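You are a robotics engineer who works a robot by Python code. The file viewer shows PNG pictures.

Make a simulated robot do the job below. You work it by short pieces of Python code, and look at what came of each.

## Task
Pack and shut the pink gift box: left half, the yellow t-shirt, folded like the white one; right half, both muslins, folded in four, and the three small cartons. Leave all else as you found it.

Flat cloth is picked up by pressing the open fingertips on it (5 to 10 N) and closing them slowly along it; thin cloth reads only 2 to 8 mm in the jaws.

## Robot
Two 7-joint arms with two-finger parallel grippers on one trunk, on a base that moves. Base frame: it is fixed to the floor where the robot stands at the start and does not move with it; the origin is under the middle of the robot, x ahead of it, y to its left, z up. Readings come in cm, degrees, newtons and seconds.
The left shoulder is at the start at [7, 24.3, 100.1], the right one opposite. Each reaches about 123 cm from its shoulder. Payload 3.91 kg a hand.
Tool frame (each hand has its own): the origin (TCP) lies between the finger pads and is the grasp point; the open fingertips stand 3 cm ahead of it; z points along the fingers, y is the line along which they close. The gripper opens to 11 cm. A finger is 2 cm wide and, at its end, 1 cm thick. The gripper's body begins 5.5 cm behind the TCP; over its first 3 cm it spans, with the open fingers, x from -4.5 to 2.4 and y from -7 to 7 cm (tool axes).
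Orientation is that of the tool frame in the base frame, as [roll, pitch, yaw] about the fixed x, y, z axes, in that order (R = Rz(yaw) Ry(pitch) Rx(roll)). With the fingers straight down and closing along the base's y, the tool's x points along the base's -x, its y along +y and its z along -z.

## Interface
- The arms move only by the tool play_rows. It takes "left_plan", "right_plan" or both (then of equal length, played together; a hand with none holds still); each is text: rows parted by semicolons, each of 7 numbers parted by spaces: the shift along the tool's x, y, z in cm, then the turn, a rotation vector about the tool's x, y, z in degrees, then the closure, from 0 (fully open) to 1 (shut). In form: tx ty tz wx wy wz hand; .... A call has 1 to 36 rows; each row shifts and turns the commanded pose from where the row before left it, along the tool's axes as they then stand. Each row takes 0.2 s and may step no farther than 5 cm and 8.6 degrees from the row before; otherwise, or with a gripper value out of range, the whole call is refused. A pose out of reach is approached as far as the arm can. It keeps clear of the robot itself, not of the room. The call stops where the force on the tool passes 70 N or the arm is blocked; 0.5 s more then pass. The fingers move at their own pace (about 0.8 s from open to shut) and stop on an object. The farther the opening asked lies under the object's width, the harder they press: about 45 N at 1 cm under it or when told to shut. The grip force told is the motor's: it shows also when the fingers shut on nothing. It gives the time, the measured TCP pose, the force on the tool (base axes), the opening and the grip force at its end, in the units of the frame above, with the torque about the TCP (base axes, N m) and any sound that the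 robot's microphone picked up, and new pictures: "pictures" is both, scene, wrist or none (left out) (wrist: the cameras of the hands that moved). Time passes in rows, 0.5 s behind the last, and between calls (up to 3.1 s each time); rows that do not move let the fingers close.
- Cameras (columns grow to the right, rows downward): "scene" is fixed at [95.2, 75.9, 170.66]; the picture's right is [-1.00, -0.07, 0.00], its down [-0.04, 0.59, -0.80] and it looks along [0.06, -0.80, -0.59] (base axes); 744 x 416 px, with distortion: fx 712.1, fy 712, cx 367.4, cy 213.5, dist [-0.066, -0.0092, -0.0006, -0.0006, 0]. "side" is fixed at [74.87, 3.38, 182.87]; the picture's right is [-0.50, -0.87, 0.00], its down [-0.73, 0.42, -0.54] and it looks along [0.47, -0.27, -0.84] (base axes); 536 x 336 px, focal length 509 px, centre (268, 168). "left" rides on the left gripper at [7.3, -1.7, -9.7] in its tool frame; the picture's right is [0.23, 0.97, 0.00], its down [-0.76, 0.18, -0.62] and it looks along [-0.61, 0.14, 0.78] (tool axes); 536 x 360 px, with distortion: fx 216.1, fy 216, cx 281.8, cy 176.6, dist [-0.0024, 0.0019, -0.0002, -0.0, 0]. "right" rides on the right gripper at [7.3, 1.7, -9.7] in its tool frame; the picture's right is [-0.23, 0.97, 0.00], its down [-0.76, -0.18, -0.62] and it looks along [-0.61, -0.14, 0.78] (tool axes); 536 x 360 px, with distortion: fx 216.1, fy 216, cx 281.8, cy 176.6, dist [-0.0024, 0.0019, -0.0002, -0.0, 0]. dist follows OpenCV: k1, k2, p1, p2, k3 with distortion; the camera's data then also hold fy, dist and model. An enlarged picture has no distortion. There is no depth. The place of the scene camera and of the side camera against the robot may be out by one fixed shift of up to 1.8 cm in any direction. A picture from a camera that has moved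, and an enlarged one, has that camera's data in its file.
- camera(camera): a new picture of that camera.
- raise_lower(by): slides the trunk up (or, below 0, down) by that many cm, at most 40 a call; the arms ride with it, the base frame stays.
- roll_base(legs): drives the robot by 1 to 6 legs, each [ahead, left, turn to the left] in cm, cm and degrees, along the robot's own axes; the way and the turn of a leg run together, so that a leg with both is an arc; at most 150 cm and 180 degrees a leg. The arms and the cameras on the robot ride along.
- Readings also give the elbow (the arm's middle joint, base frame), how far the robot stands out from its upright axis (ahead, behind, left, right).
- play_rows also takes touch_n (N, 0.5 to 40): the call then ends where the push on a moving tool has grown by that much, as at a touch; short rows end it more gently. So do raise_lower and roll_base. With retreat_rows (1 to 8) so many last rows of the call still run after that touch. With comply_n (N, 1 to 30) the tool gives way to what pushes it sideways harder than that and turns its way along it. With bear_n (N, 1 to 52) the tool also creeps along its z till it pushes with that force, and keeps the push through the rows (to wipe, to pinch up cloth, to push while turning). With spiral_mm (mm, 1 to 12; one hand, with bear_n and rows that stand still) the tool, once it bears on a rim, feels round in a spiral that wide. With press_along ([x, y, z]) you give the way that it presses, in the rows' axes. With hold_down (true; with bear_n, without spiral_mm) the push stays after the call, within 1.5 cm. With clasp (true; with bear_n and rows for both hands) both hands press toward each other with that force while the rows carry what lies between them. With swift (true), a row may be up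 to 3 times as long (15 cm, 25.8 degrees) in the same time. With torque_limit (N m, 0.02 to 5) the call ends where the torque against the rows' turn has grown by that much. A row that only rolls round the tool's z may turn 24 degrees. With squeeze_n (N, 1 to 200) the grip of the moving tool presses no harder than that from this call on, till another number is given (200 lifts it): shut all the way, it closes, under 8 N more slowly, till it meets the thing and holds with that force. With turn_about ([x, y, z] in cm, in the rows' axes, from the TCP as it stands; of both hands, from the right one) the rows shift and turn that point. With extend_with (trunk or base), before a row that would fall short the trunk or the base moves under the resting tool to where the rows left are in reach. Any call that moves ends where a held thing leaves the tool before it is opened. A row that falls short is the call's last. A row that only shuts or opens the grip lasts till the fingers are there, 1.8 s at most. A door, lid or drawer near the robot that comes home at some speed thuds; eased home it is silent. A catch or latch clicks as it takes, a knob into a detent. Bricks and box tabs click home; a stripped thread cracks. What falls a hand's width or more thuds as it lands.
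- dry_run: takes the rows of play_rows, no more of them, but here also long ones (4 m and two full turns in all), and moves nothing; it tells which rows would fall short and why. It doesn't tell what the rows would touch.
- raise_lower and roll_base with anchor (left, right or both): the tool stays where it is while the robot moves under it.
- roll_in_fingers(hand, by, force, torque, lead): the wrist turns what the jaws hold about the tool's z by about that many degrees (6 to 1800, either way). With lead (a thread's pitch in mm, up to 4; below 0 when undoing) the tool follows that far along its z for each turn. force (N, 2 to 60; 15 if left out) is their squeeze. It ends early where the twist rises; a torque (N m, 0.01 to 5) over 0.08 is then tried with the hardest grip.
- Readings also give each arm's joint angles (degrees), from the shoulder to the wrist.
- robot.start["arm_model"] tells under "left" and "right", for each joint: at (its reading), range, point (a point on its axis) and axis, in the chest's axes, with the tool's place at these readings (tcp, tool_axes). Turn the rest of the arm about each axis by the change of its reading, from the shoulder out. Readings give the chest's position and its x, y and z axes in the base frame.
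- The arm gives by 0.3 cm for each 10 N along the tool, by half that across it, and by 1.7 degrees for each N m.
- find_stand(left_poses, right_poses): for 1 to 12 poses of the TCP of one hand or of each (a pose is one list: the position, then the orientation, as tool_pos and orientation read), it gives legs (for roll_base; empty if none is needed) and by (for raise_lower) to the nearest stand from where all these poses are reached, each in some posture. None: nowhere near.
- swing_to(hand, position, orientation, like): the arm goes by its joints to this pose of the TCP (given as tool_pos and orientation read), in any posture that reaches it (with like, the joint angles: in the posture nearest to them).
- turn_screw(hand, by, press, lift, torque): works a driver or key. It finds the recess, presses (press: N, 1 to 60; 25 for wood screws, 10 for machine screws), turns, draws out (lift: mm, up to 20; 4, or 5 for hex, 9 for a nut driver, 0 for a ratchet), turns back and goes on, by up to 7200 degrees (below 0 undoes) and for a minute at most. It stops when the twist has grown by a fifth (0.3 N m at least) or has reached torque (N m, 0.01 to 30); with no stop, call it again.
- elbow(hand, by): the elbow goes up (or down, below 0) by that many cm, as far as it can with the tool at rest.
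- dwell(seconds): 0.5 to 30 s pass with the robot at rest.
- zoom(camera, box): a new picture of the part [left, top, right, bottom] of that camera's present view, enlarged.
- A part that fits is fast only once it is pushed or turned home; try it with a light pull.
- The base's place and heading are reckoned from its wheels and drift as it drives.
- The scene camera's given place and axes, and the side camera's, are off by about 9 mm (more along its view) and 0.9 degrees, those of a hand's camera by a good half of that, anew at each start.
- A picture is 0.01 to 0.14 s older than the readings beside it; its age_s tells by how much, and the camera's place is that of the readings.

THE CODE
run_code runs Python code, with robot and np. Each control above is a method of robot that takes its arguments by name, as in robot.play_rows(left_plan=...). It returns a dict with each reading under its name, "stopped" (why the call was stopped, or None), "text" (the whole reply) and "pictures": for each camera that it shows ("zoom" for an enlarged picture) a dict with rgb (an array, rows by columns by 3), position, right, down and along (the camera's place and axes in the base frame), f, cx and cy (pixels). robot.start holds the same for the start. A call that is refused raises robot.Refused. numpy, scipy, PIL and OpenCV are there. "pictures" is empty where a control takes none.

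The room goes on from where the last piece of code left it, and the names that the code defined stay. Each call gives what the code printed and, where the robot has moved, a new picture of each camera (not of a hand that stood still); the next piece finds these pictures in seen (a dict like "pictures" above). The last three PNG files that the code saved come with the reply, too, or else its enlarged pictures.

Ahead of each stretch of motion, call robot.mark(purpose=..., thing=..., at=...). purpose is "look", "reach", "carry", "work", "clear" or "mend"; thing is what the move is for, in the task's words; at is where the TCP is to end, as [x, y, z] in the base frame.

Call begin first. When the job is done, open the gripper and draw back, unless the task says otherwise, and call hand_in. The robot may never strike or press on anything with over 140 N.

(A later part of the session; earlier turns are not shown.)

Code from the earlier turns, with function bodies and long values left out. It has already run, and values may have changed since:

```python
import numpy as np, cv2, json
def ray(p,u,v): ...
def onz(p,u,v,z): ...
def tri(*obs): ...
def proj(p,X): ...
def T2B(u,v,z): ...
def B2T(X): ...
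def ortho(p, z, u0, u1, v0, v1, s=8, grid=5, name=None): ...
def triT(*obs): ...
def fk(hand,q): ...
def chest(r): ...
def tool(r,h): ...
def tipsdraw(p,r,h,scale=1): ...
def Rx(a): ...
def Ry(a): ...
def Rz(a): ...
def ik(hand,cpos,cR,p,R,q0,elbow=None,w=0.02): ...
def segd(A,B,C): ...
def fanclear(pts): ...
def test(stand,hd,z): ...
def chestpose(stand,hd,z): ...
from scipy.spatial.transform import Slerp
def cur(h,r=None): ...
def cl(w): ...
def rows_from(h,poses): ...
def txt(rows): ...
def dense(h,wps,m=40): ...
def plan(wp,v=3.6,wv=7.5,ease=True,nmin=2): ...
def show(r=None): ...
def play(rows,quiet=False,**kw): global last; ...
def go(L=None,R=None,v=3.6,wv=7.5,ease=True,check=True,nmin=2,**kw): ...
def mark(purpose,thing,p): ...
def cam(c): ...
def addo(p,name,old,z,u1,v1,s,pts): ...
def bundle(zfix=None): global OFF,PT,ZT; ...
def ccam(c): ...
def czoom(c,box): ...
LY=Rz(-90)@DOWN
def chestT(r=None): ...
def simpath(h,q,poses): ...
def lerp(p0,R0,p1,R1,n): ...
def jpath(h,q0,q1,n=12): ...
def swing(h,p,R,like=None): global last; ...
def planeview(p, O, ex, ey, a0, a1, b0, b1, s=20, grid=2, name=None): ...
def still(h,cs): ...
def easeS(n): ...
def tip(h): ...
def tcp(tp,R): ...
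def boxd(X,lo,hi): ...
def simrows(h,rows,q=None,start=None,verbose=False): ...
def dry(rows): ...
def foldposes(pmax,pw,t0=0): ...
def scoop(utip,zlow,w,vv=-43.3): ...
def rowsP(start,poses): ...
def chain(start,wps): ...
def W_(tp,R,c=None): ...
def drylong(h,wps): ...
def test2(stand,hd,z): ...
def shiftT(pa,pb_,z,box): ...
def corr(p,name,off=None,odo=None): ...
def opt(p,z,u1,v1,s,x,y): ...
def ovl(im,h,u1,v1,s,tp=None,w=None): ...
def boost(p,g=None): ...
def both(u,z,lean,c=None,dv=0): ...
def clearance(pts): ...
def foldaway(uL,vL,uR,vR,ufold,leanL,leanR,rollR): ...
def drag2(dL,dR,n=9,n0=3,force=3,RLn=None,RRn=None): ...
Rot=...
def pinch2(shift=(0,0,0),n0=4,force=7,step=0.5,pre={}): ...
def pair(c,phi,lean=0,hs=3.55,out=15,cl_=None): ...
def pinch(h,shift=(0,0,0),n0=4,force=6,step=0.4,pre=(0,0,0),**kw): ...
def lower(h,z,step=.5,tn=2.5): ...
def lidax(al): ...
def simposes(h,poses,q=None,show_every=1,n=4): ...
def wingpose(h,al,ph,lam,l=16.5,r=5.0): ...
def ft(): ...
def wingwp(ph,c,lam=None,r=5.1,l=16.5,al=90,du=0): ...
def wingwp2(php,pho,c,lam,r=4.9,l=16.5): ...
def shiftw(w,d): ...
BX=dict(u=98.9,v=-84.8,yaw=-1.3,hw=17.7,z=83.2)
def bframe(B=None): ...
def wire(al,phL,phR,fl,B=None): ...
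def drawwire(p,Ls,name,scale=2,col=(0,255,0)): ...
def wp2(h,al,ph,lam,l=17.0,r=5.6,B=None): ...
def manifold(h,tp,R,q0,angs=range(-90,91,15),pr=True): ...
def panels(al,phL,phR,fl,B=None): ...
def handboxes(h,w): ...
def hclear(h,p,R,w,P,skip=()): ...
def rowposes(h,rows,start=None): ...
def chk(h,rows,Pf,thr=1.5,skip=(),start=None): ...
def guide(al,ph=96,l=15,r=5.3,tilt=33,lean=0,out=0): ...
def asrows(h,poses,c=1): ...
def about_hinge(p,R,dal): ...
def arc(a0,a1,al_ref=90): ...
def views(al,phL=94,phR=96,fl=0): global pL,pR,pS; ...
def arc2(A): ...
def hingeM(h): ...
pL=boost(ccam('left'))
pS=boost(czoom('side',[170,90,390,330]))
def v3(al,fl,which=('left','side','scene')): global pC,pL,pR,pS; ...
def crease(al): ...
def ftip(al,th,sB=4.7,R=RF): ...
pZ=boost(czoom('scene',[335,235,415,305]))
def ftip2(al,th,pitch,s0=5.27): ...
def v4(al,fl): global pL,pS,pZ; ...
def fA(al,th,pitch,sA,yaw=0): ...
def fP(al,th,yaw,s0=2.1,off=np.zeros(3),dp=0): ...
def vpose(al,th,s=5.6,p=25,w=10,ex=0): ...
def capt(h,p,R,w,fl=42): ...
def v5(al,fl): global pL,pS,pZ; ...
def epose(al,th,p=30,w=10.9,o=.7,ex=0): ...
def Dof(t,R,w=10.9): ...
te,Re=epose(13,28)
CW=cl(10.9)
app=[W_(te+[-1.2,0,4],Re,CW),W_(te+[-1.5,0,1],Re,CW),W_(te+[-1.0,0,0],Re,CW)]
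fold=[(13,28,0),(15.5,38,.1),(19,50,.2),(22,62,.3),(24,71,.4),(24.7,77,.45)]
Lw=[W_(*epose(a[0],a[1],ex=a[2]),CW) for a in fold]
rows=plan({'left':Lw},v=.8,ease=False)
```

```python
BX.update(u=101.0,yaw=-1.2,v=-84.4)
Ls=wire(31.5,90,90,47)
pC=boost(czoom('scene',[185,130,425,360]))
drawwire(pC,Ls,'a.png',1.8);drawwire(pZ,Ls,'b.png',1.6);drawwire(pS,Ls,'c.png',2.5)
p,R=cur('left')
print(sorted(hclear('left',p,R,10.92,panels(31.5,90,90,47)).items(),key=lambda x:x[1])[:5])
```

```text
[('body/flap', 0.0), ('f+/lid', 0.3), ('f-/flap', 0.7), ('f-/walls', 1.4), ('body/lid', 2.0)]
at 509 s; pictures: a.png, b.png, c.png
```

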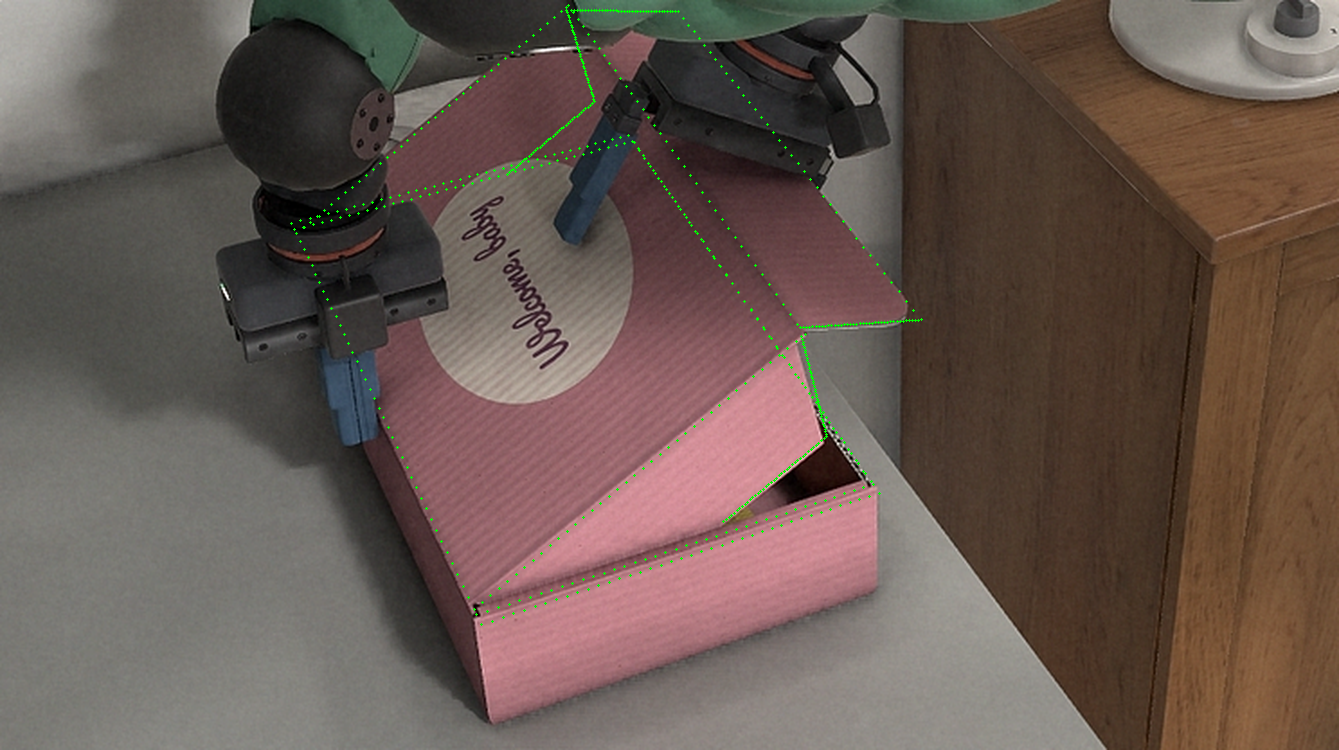

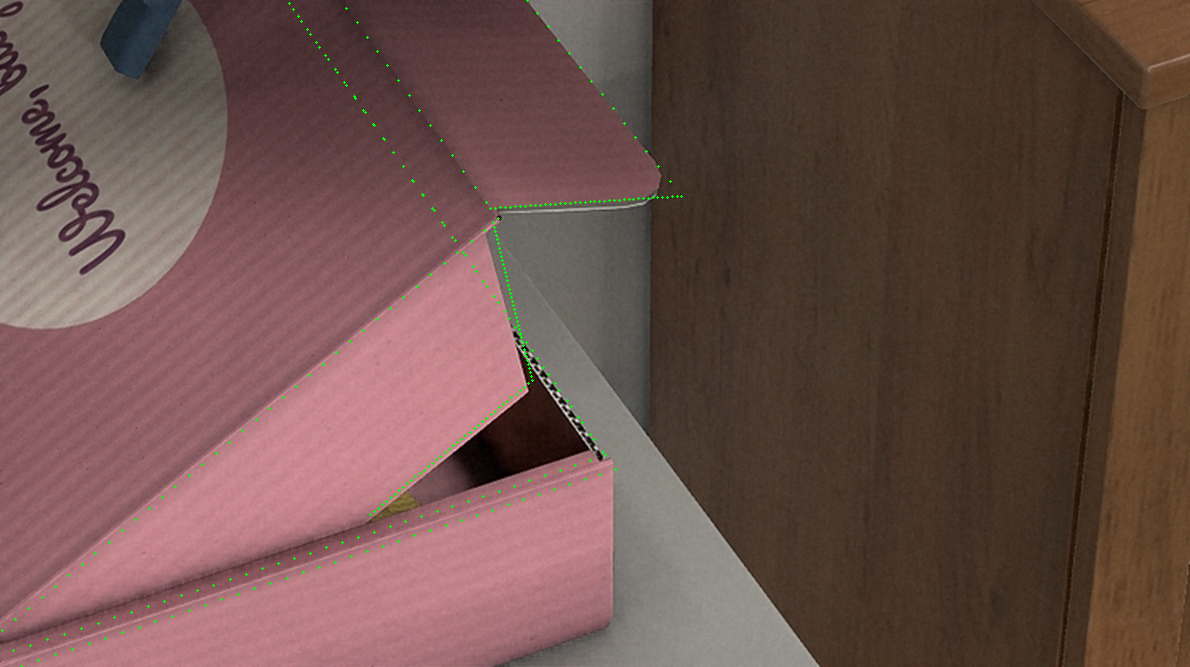

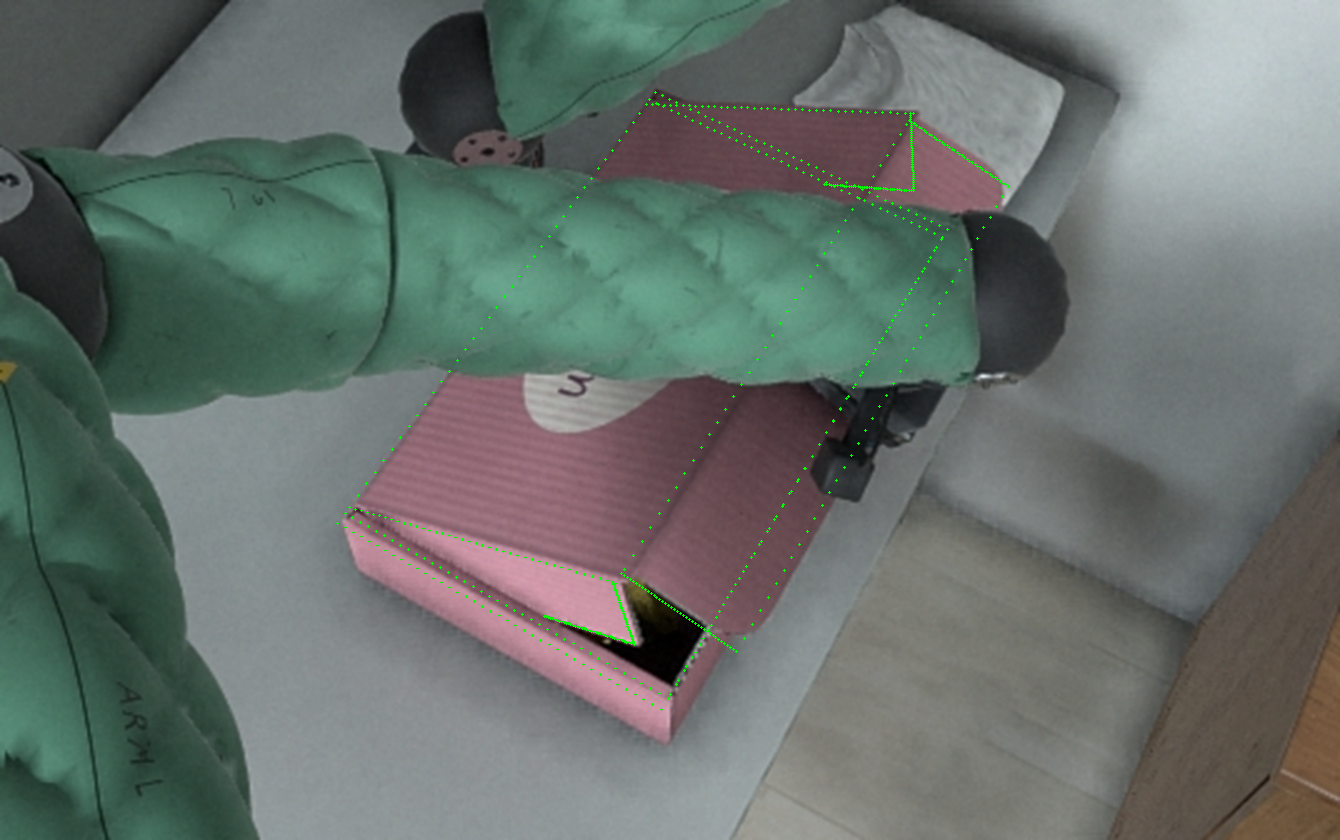

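```python
from scipy.optimize import brentq
BX.update(u=100.92)
def lidgap(t,R,al,w=10.9):
    O,Q=bframe();e,n=lidax(al);return float(-(t+w/2*R[:,1]-O)@(Q@n))-.25
def v2(al,th,o=.9,gap=.1,ex=0,back=0):
    def mk(p):
        t,R=epose(al,th,p=p,o=o);return t-back*R[:,1],R
    p=brentq(lambda p:lidgap(*mk(p),al)-gap,-20,50);t,R=mk(p)
    return t+[ex,0,0],R,p
print('now gap',lidgap(tip('left'),cur('left')[1],30.7))
for a in[(30.7,15.5),(30.7,22),(30.5,30),(30,40),(29,52),(27.5,63),(25.8,72),(24.3,77.5)]:
    t,R,p=v2(*a);print(a,round(p,1),Dof(t,R).round(2),sorted(hclear('left',tcp(t,R),R,10.9,panels(a[0],90,90,a[0]+a[1])).items(),key=lambda x:x[1])[2:5])
tp_,Rp_,pp=v2(30.7,15.5,o=1.0,gap=.3,back=.5);print(pp,Dof(tp_,Rp_))
t0=tip('left');R0=cur('left')[1];D0=Dof(t0,R0);sl=Slerp([0,1],Rot.from_matrix([R0,Rp_]));D1=Dof(tp_,Rp_)
def fromD(D,R): return W_(np.array(D)+5.45*R[:,1],R,CW)
Lw=[fromD(D0+[-2.2,0,2.2],sl(.1).as_matrix()),fromD(D1+[.4,0,-2],sl(.5).as_matrix()),fromD(D1,Rp_)]
rows=plan({'left':Lw},v=1.8,wv=5);chk('left',rows['left'],panels(30.7,90,90,46),thr=1.5)
print(dry(rows))
```

```text
now gap 0.22490115533642008
(30.7, 15.5) 3.6 [ 75.13 -83.96  92.42] [('f+/flap', 3.9), ('body/lid', 6.3), ('body/flap', 6.3)]
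(30.7, 22) 7.0 [ 75.43 -83.97  91.65] [('f+/flap', 4.0), ('body/lid', 5.9), ('body/flap', 5.9)]
(30.5, 30) 10.7 [ 75.87 -83.98  90.69] [('f+/flap', 4.1), ('body/lid', 5.4), ('body/flap', 5.4)]
(30, 40) 14.6 [ 76.52 -83.99  89.5 ] [('f+/flap', 4.4), ('body/lid', 4.7), ('body/flap', 4.7)]
(29, 52) 18.2 [ 77.44 -84.01  88.12] [('body/lid', 3.7), ('body/flap', 3.7), ('f-/walls', 4.4)]
(27.5, 63) 20.5 [ 78.34 -84.03  86.86] [('f-/walls', 2.8), ('body/lid', 2.9), ('body/flap', 2.9)]
(25.8, 72) 21.9 [ 79.1  -84.04  85.84] [('f-/walls', 1.6), ('body/lid', 2.2), ('body/flap', 2.2)]
(24.3, 77.5) 22.9 [ 79.53 -84.05  85.13] [('f-/walls', 0.9), ('body/lid', 1.9), ('body/flap', 1.9)]
7.247314109820983 [ 74.70700906 -83.95093805  92.26064728]
l 0 [ 83.5 -84.   89.2] 10.9 {'f+/lid': 0.6, 'f-/flap': 0.4, 'body/flap': 0.6}
l 1 [ 82.7 -84.   90. ] 10.9 {'f+/lid': 0.8, 'f-/flap': 0.6}
l 2 [ 81.7 -84.   90.9] 10.9 {'f+/lid': 1.0, 'f-/flap': 0.7}
l 3 [ 80.8 -84.   91.6] 10.9 {'f+/lid': 0.9, 'f-/flap': 0.9}
l 4 [ 80.3 -84.1  92.1] 10.9 {'f+/lid': 0.8, 'f-/flap': 1.0}
l 5 [ 80.  -84.1  92.4] 10.9 {'f+/lid': 0.7, 'f-/flap': 0.9}
l 6 [ 80.  -84.1  92.7] 10.9 {'f+/lid': 0.6, 'f-/flap': 0.7}
l 7 [ 80.  -84.1  92.9] 10.9 {'f+/lid': 0.6, 'f-/flap': 0.6}
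l 8 [ 80.1 -84.1  92.9] 10.9 {'f+/lid': 0.6, 'f-/flap': 0.5}
9 rows: every row is in reach
left clear (20.0, 'box') err 0.0 end q [  80.    1. -110.   98.   70.  -76.   37.] elb [102. -44. 131.]
True
at 509 s; pictures: scene, side
```

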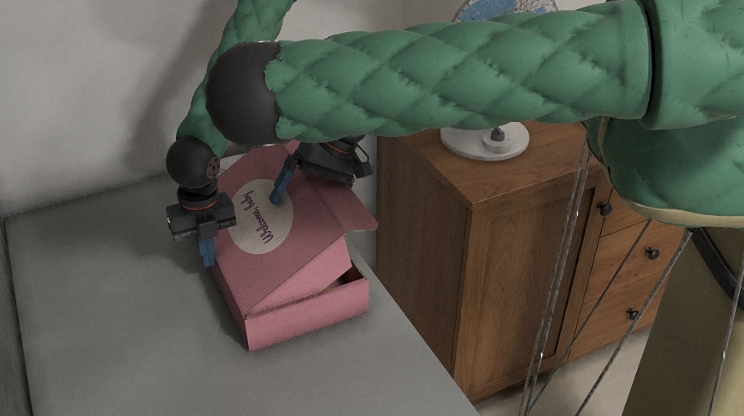

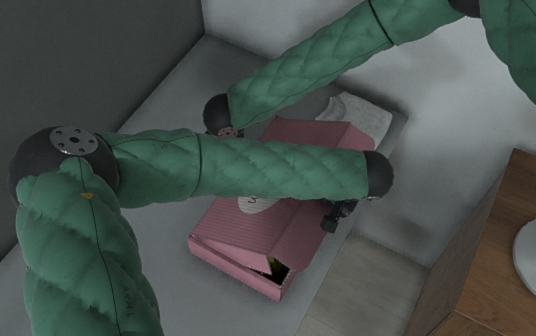

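```python
mark('mend','front flap of the pink gift box',Lw[-1][0])
play(rows);ft();print(Dof(tip('left'),cur('left')[1]).round(2),tip('right').round(2))
v5(30.7,44)
```

```text
left uvz [ 79.73 -84.03  95.93] z [ 0.12 -0.   -0.99] x [ 0.02  1.   -0.  ] F [0.3 0.2 0.1] w 10.92 gf 0.0 elb [102. -43. 132.] q [  80.    1. -110.   99.   70.  -76.   37.]
right uvz [102.27 -84.54  85.36] z [ 0.02  0.01 -1.  ] x [-0.   -1.   -0.01] F [-0.6 -0.2  0.5] w 0.0 gf 0.1 elb [  67. -105.  135.] q [  84.   31. -123.   90.   82.  -53.  -52.]
t: 511.3 | left joints allow a turn about the tool's z of: [210.0, -170.0] | stopped: None
left F [0.33 0.15 0.1 ] T [-0.021  0.024 -0.01 ]
right F [-0.6  -0.22  0.5 ] T [ 0.021 -0.082  0.   ]
[ 74.69 -83.92  92.29] [102.34 -84.52  82.36]
at 511 s; pictures: scene, left, side, a.png, b.png, c.png
```

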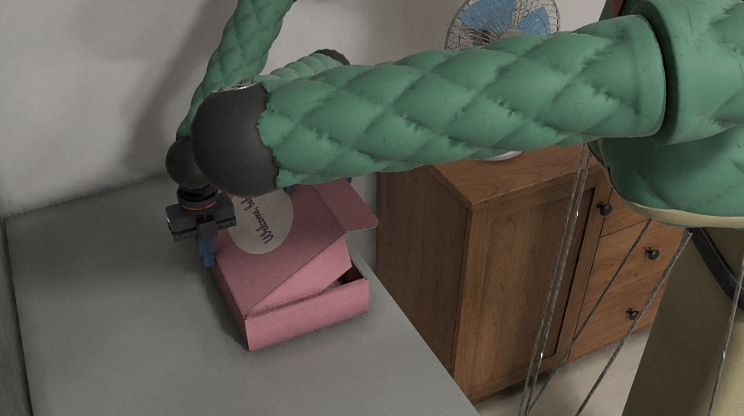

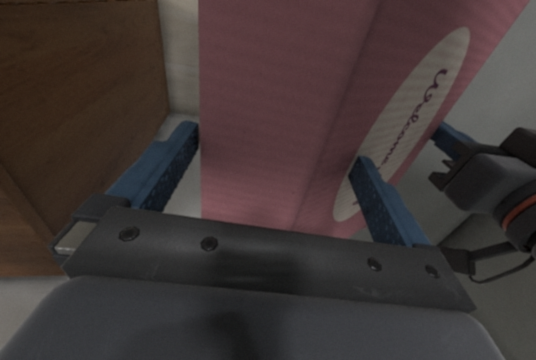

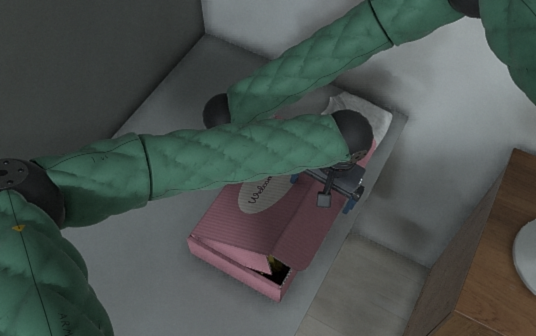

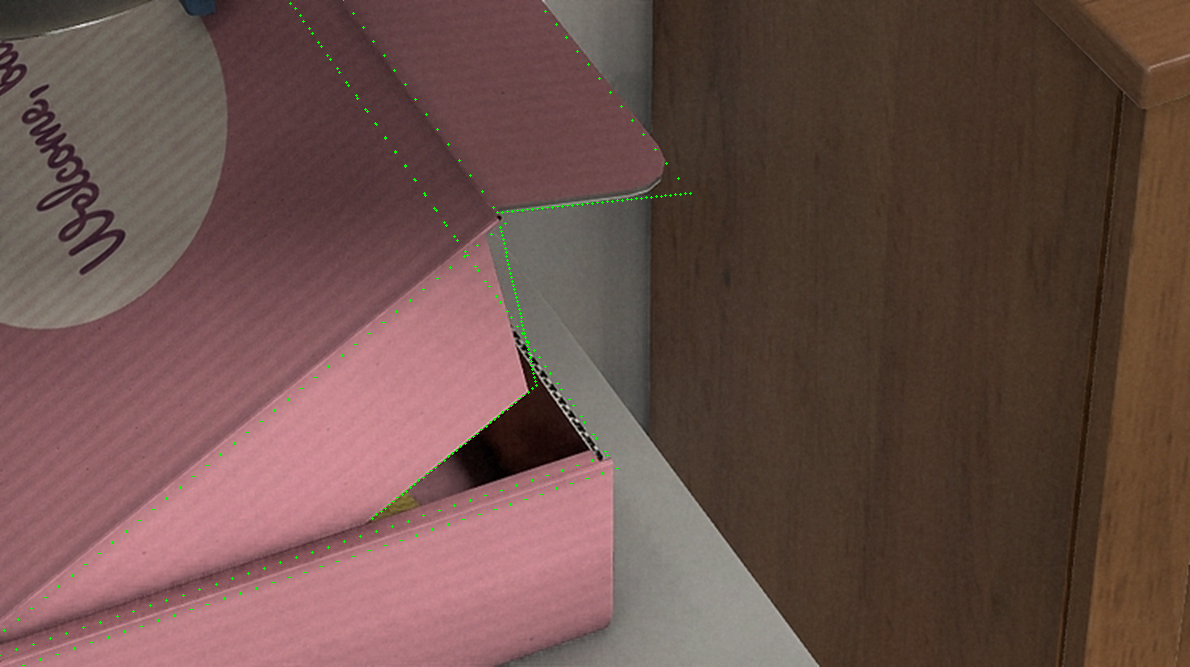

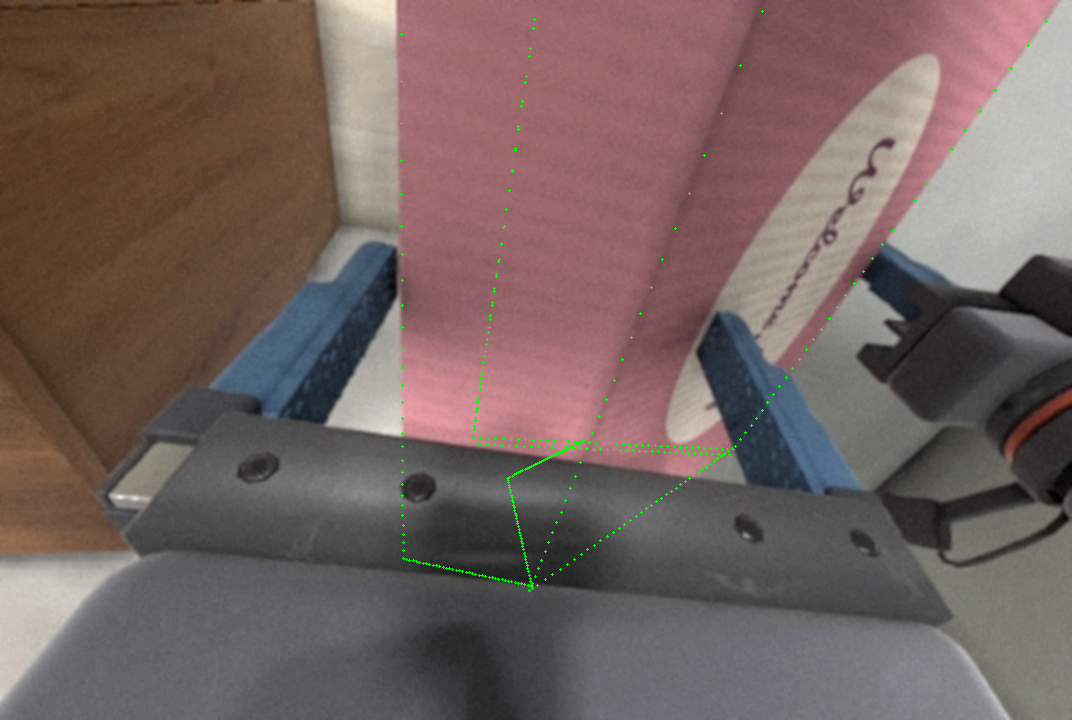

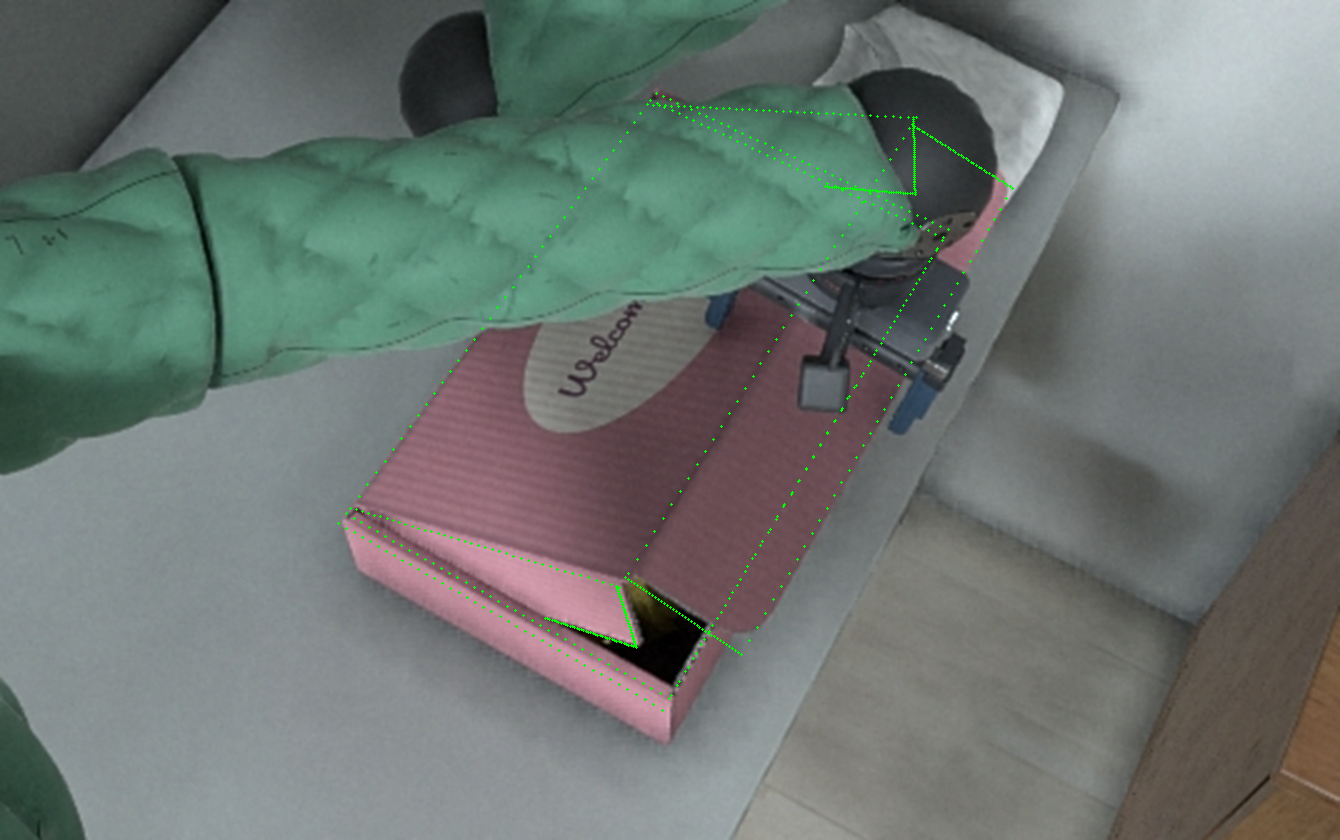

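```python
fold=[(30.7,14,1.2,.2),(30.7,22,.9,.45),(30.5,30,.8,.5),(30,40,.8,.55),(29,52,.8,.55),(27.5,63,.8,.55)]
Lw=[W_(*v2(a[0],a[1],o=a[2],gap=0,ex=a[3])[:2],CW) for a in fold];print([round(v2(a[0],a[1],o=a[2],gap=0)[2],1) for a in fold])
rows=plan({'left':Lw},v=.7,wv=2.5,ease=False);print(len(rows['left']))
assert dry(rows)
mark('work','front flap of the pink gift box',Lw[-1][0])
play(rows,touch_n=20);ft();print(Dof(tip('left'),cur('left')[1]).round(2),tip('right').round(2))
BX.update(u=101.3)
v5(27.5,90.5)
```

```text
[3.7, 6.3, 9.5, 13.5, 17.0, 19.3]
9
9 rows: every row is in reach
left clear (21.2, 'box') err 0.0 end q [  80.   -2. -116.   95.   61.  -77.   41.] elb [101. -46. 131.]
left uvz [ 82.78 -84.14  91.81] z [ 0.34 -0.01 -0.94] x [ 0.02  1.   -0.01] F [-6.9 -1.6  5.5] w 11.01 gf 4.0 elb [100. -46. 132.] q [  81.   -2. -117.   96.   60.  -78.   43.]
right uvz [102.49 -84.54  85.44] z [ 0.03  0.01 -1.  ] x [-0.   -1.   -0.01] F [7.2 0.5 0.9] w 0.0 gf 0.2 elb [  67. -105.  135.] q [  84.   31. -123.   89.   82.  -52.  -52.]
t: 514.1 | left joints allow a turn about the tool's z of: [220.0, -180.0] | stopped: None
left F [-6.9  -1.57  5.5 ] T [-0.036 -0.41   0.08 ]
right F [7.17 0.48 0.9 ] T [-0.07  -0.156 -0.02 ]
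[ 78.68 -84.07  87.13] [102.58 -84.52  82.44]
at 514 s; pictures: scene, left, side, a.png, b.png, c.png
```

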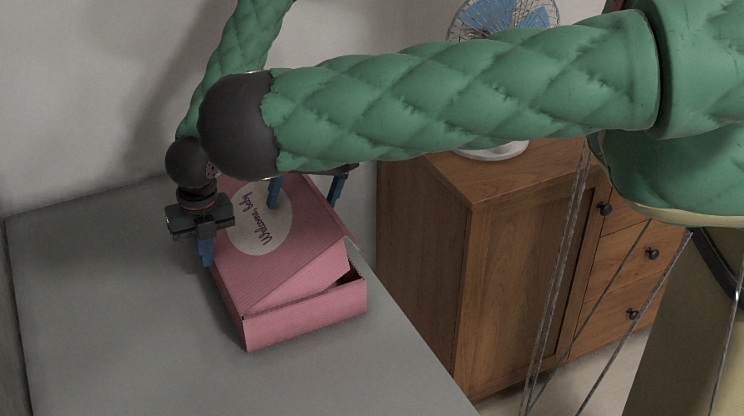

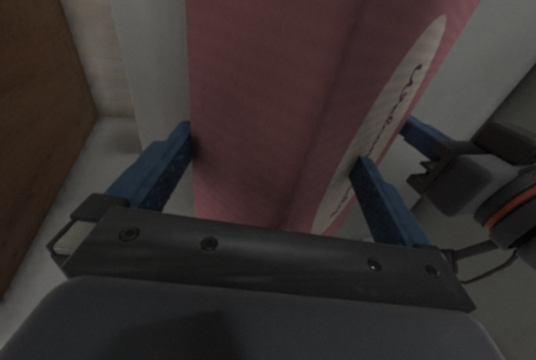

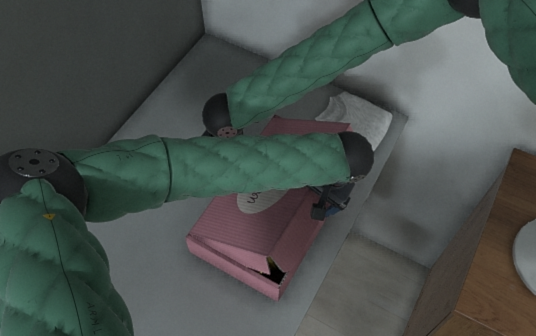

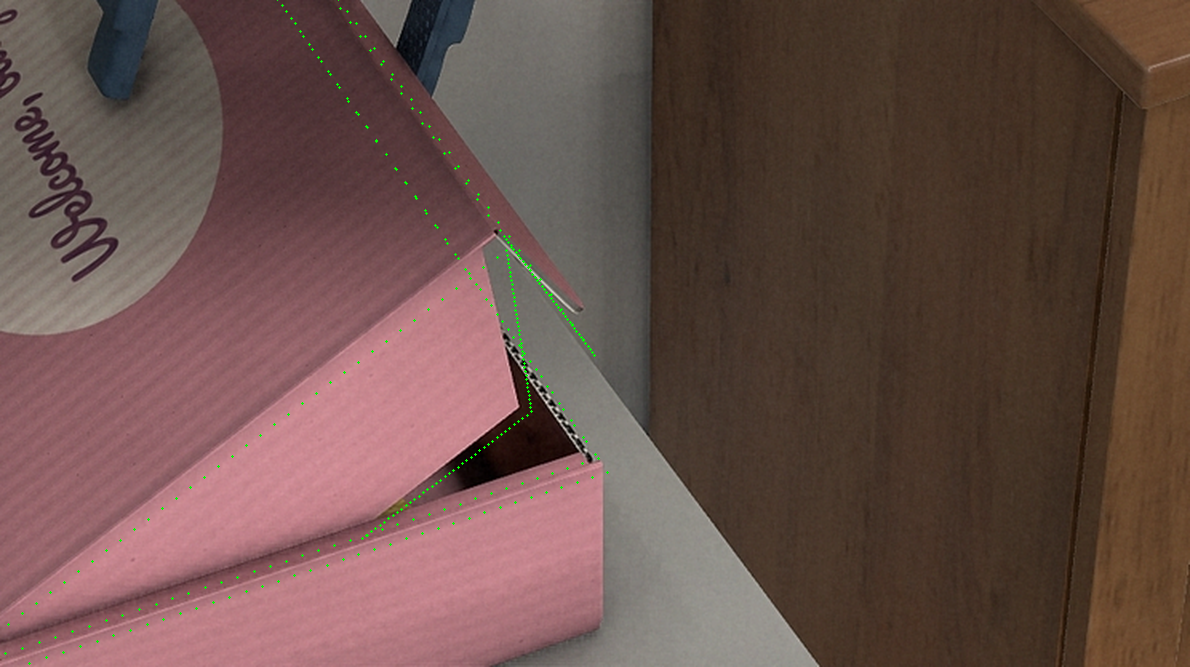

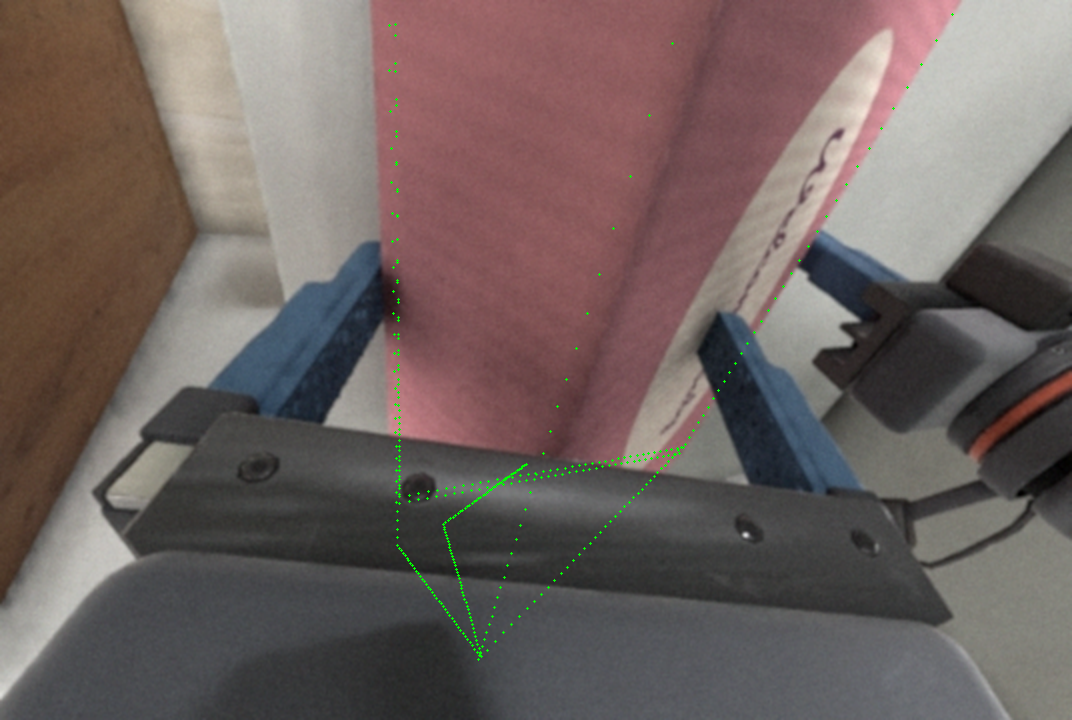

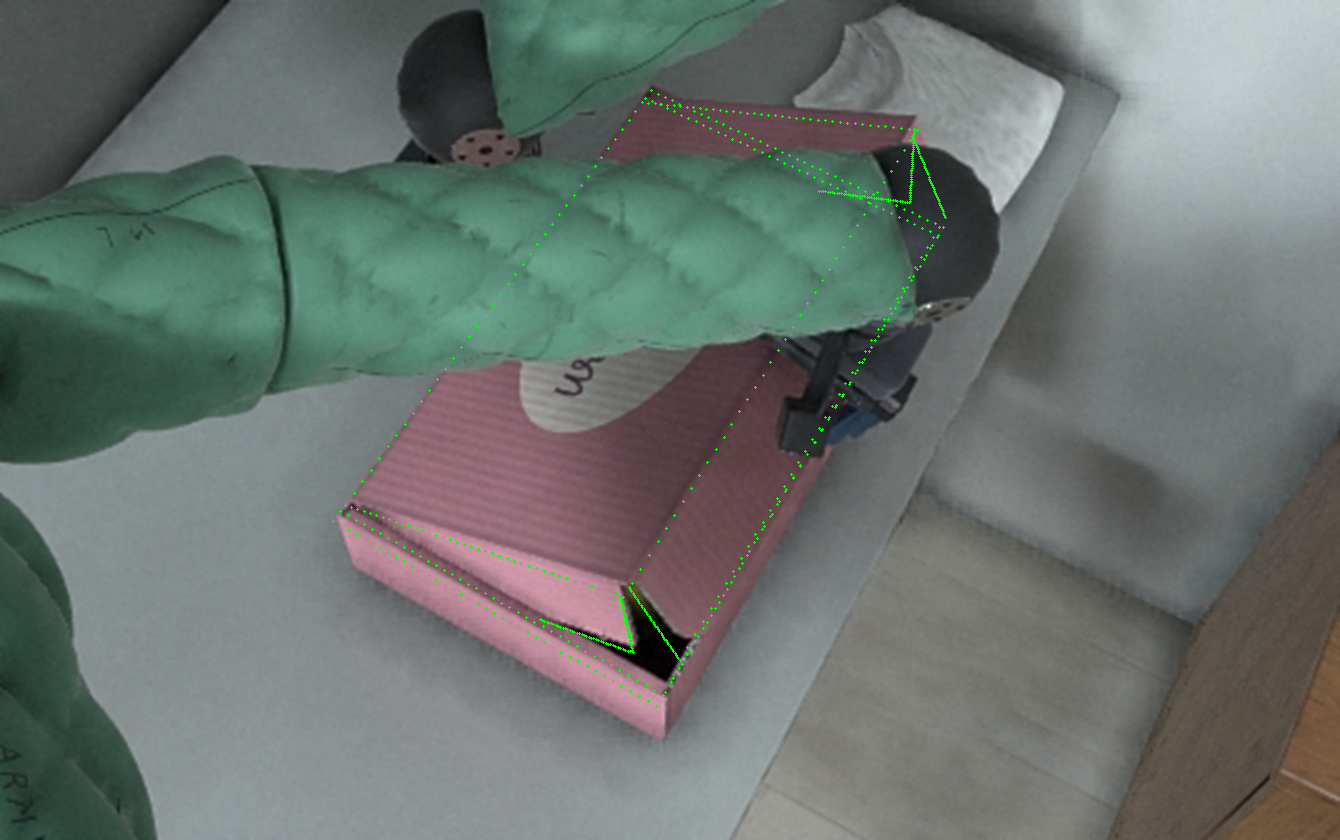

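```python
BX.update(u=101.35)
t0=tip('left');R0=cur('left')[1]
print('gap',[(a,round(lidgap(t0,R0,a),2)) for a in(28,28.5,29,29.5)],'p',np.degrees(np.arcsin(R0[0,2])))
def solve_th(t,R,al,w=11):
    D=t-w/2*R[:,1]
    def T(th):
        O,Q=bframe();a=np.radians(th);e,n=lidax(al);return O+Q@(22*e+7.15*np.array([-np.cos(a),0,-np.sin(a)])+.15*np.array([-np.sin(a),0,np.cos(a)]))
    th=brentq(lambda x:(T(x)-D)@R[:,1],25,100);return round(th,1),round(float((D-T(th))@R[:,2]),2),T(th).round(2)
print(solve_th(t0,R0,29))
th=solve_th(t0,R0,29)[0]
Ls=wire(29,90,90,29+th);drawwire(pZ,Ls,'a.png',1.6);drawwire(pL,Ls,'b.png')
```

```text
gap [(28, 0.1), (28.5, -0.02), (29, -0.15), (29.5, -0.27)] p 19.98782668717218
(57.0, 1.59, array([ 78.1 , -83.91,  88.6 ]))
at 514 s; pictures: a.png, b.png
```

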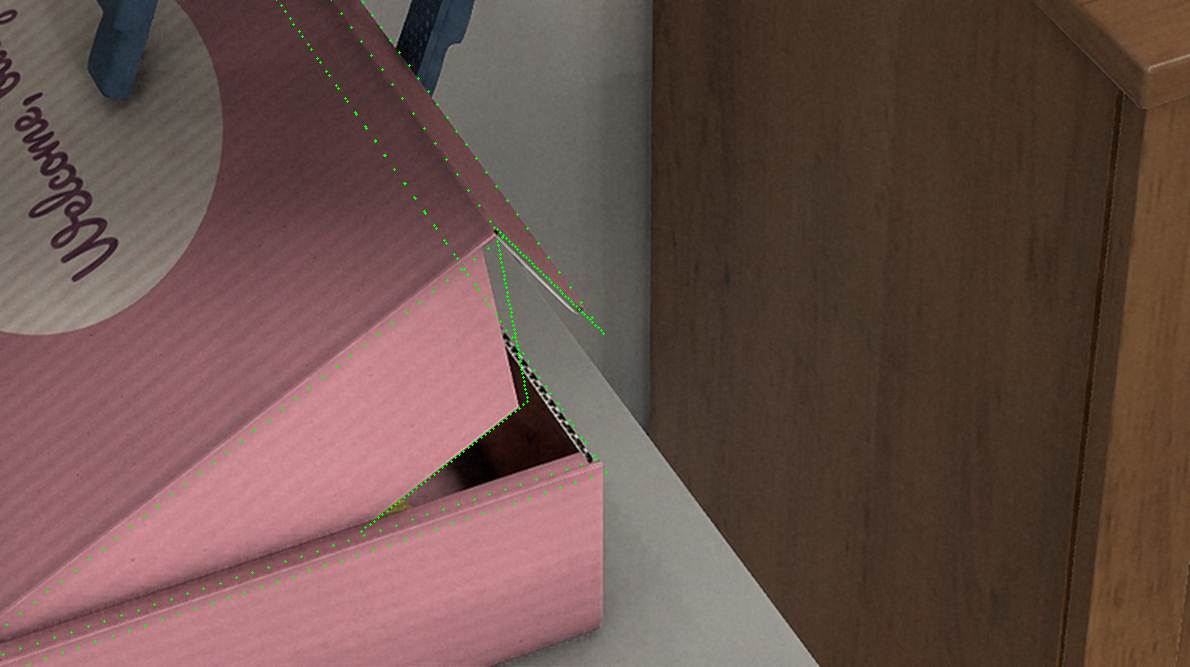

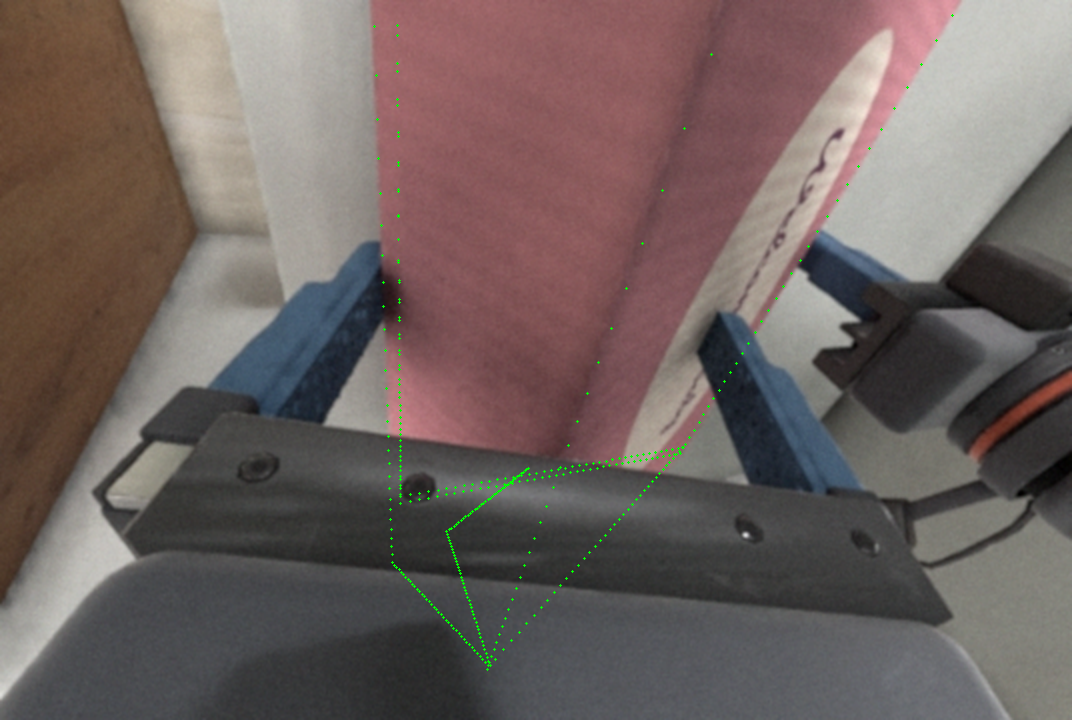

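```python
def byD(Du,Dz,al,gap=-.15,w=11):
    O,Q=bframe();D=np.array([Du,Dv,Dz])
    def mk(p):
        R=Q@Ry(-p)@LY;return D+w/2*R[:,1],R
    p=brentq(lambda p:lidgap(*mk(p),al,w)-gap,-30,60);return (*mk(p),p)
Dv=Dof(t0,R0,11)[1]
seq=[(79.25,86.2,27),(79.7,85.4,25),(79.85,85.15,23),(79.85,85.05,20.5),(79.8,85.0,18),(79.7,84.9,16)]
for a in seq:
    t,R,p=byD(*a)
    try: s_=solve_th(t,R,a[2])
    except Exception as e: s_=None
    print(a,round(p,1),s_,'upper',(t+5.5*R[:,1]).round(1))
Lw=[W_(*byD(*a)[:2],CW) for a in seq]
rows=plan({'left':Lw},v=.6,wv=2,ease=False);print(len(rows['left']))
assert dry(rows)
mark('work','front flap of the pink gift box',Lw[-1][0])
play(rows,touch_n=20);ft();print(Dof(tip('left'),cur('left')[1],11).round(2),tip('right').round(2))
v5(16,102)
```

```text
(79.25, 86.2, 27) 20.0 (67.3, 1.17, array([ 78.85, -83.93,  87.3 ])) upper [ 89.6 -84.3  90. ]
(79.7, 85.4, 25) 20.5 (74.6, 0.96, array([ 79.37, -83.94,  86.3 ])) upper [ 90.  -84.3  89.3]
(79.85, 85.15, 23) 18.6 (80.4, 0.29, array([ 79.76, -83.95,  85.42])) upper [ 90.3 -84.3  88.7]
(79.85, 85.05, 20.5) 15.8 (85.4, -0.63, array([ 80.02, -83.95,  84.44])) upper [ 90.4 -84.3  88. ]
(79.8, 85.0, 18) 13.0 (88.9, -1.54, array([ 80.15, -83.96,  83.5 ])) upper [ 90.5 -84.3  87.5]
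(79.7, 84.9, 16) 11.4 (90.6, -2.18, array([ 80.13, -83.96,  82.76])) upper [ 90.5 -84.3  87.1]
8
8 rows: every row is in reach
left clear (19.3, 'box') err 0.0 end q [  77.    0. -115.   91.   65.  -72.   34.] elb [101. -44. 129.]
left uvz [ 84.4  -84.17  88.95] z [ 0.2  -0.01 -0.98] x [ 0.02  1.   -0.  ] F [-7.9 -0.1  6.5] w 10.98 gf 2.4 elb [101. -43. 129.] q [  78.    0. -115.   92.   65.  -72.   35.]
right uvz [102.41 -84.55  85.42] z [ 0.03  0.01 -1.  ] x [-0.   -1.   -0.01] F [ 5.  -0.6  0.5] w 0.0 gf 0.1 elb [  67. -105.  135.] q [  84.   31. -123.   89.   82.  -52.  -52.]
t: 516.3 | left joints allow a turn about the tool's z of: [210.0, -180.0] | stopped: None
left F [-7.85 -0.06  6.5 ] T [ 0.007 -0.377  0.01 ]
right F [ 5.02 -0.57  0.5 ] T [-0.038 -0.199 -0.01 ]
[ 79.61 -84.08  84.91] [102.5  -84.54  82.42]
at 516 s; pictures: scene, left, side, a.png, b.png, c.png
```

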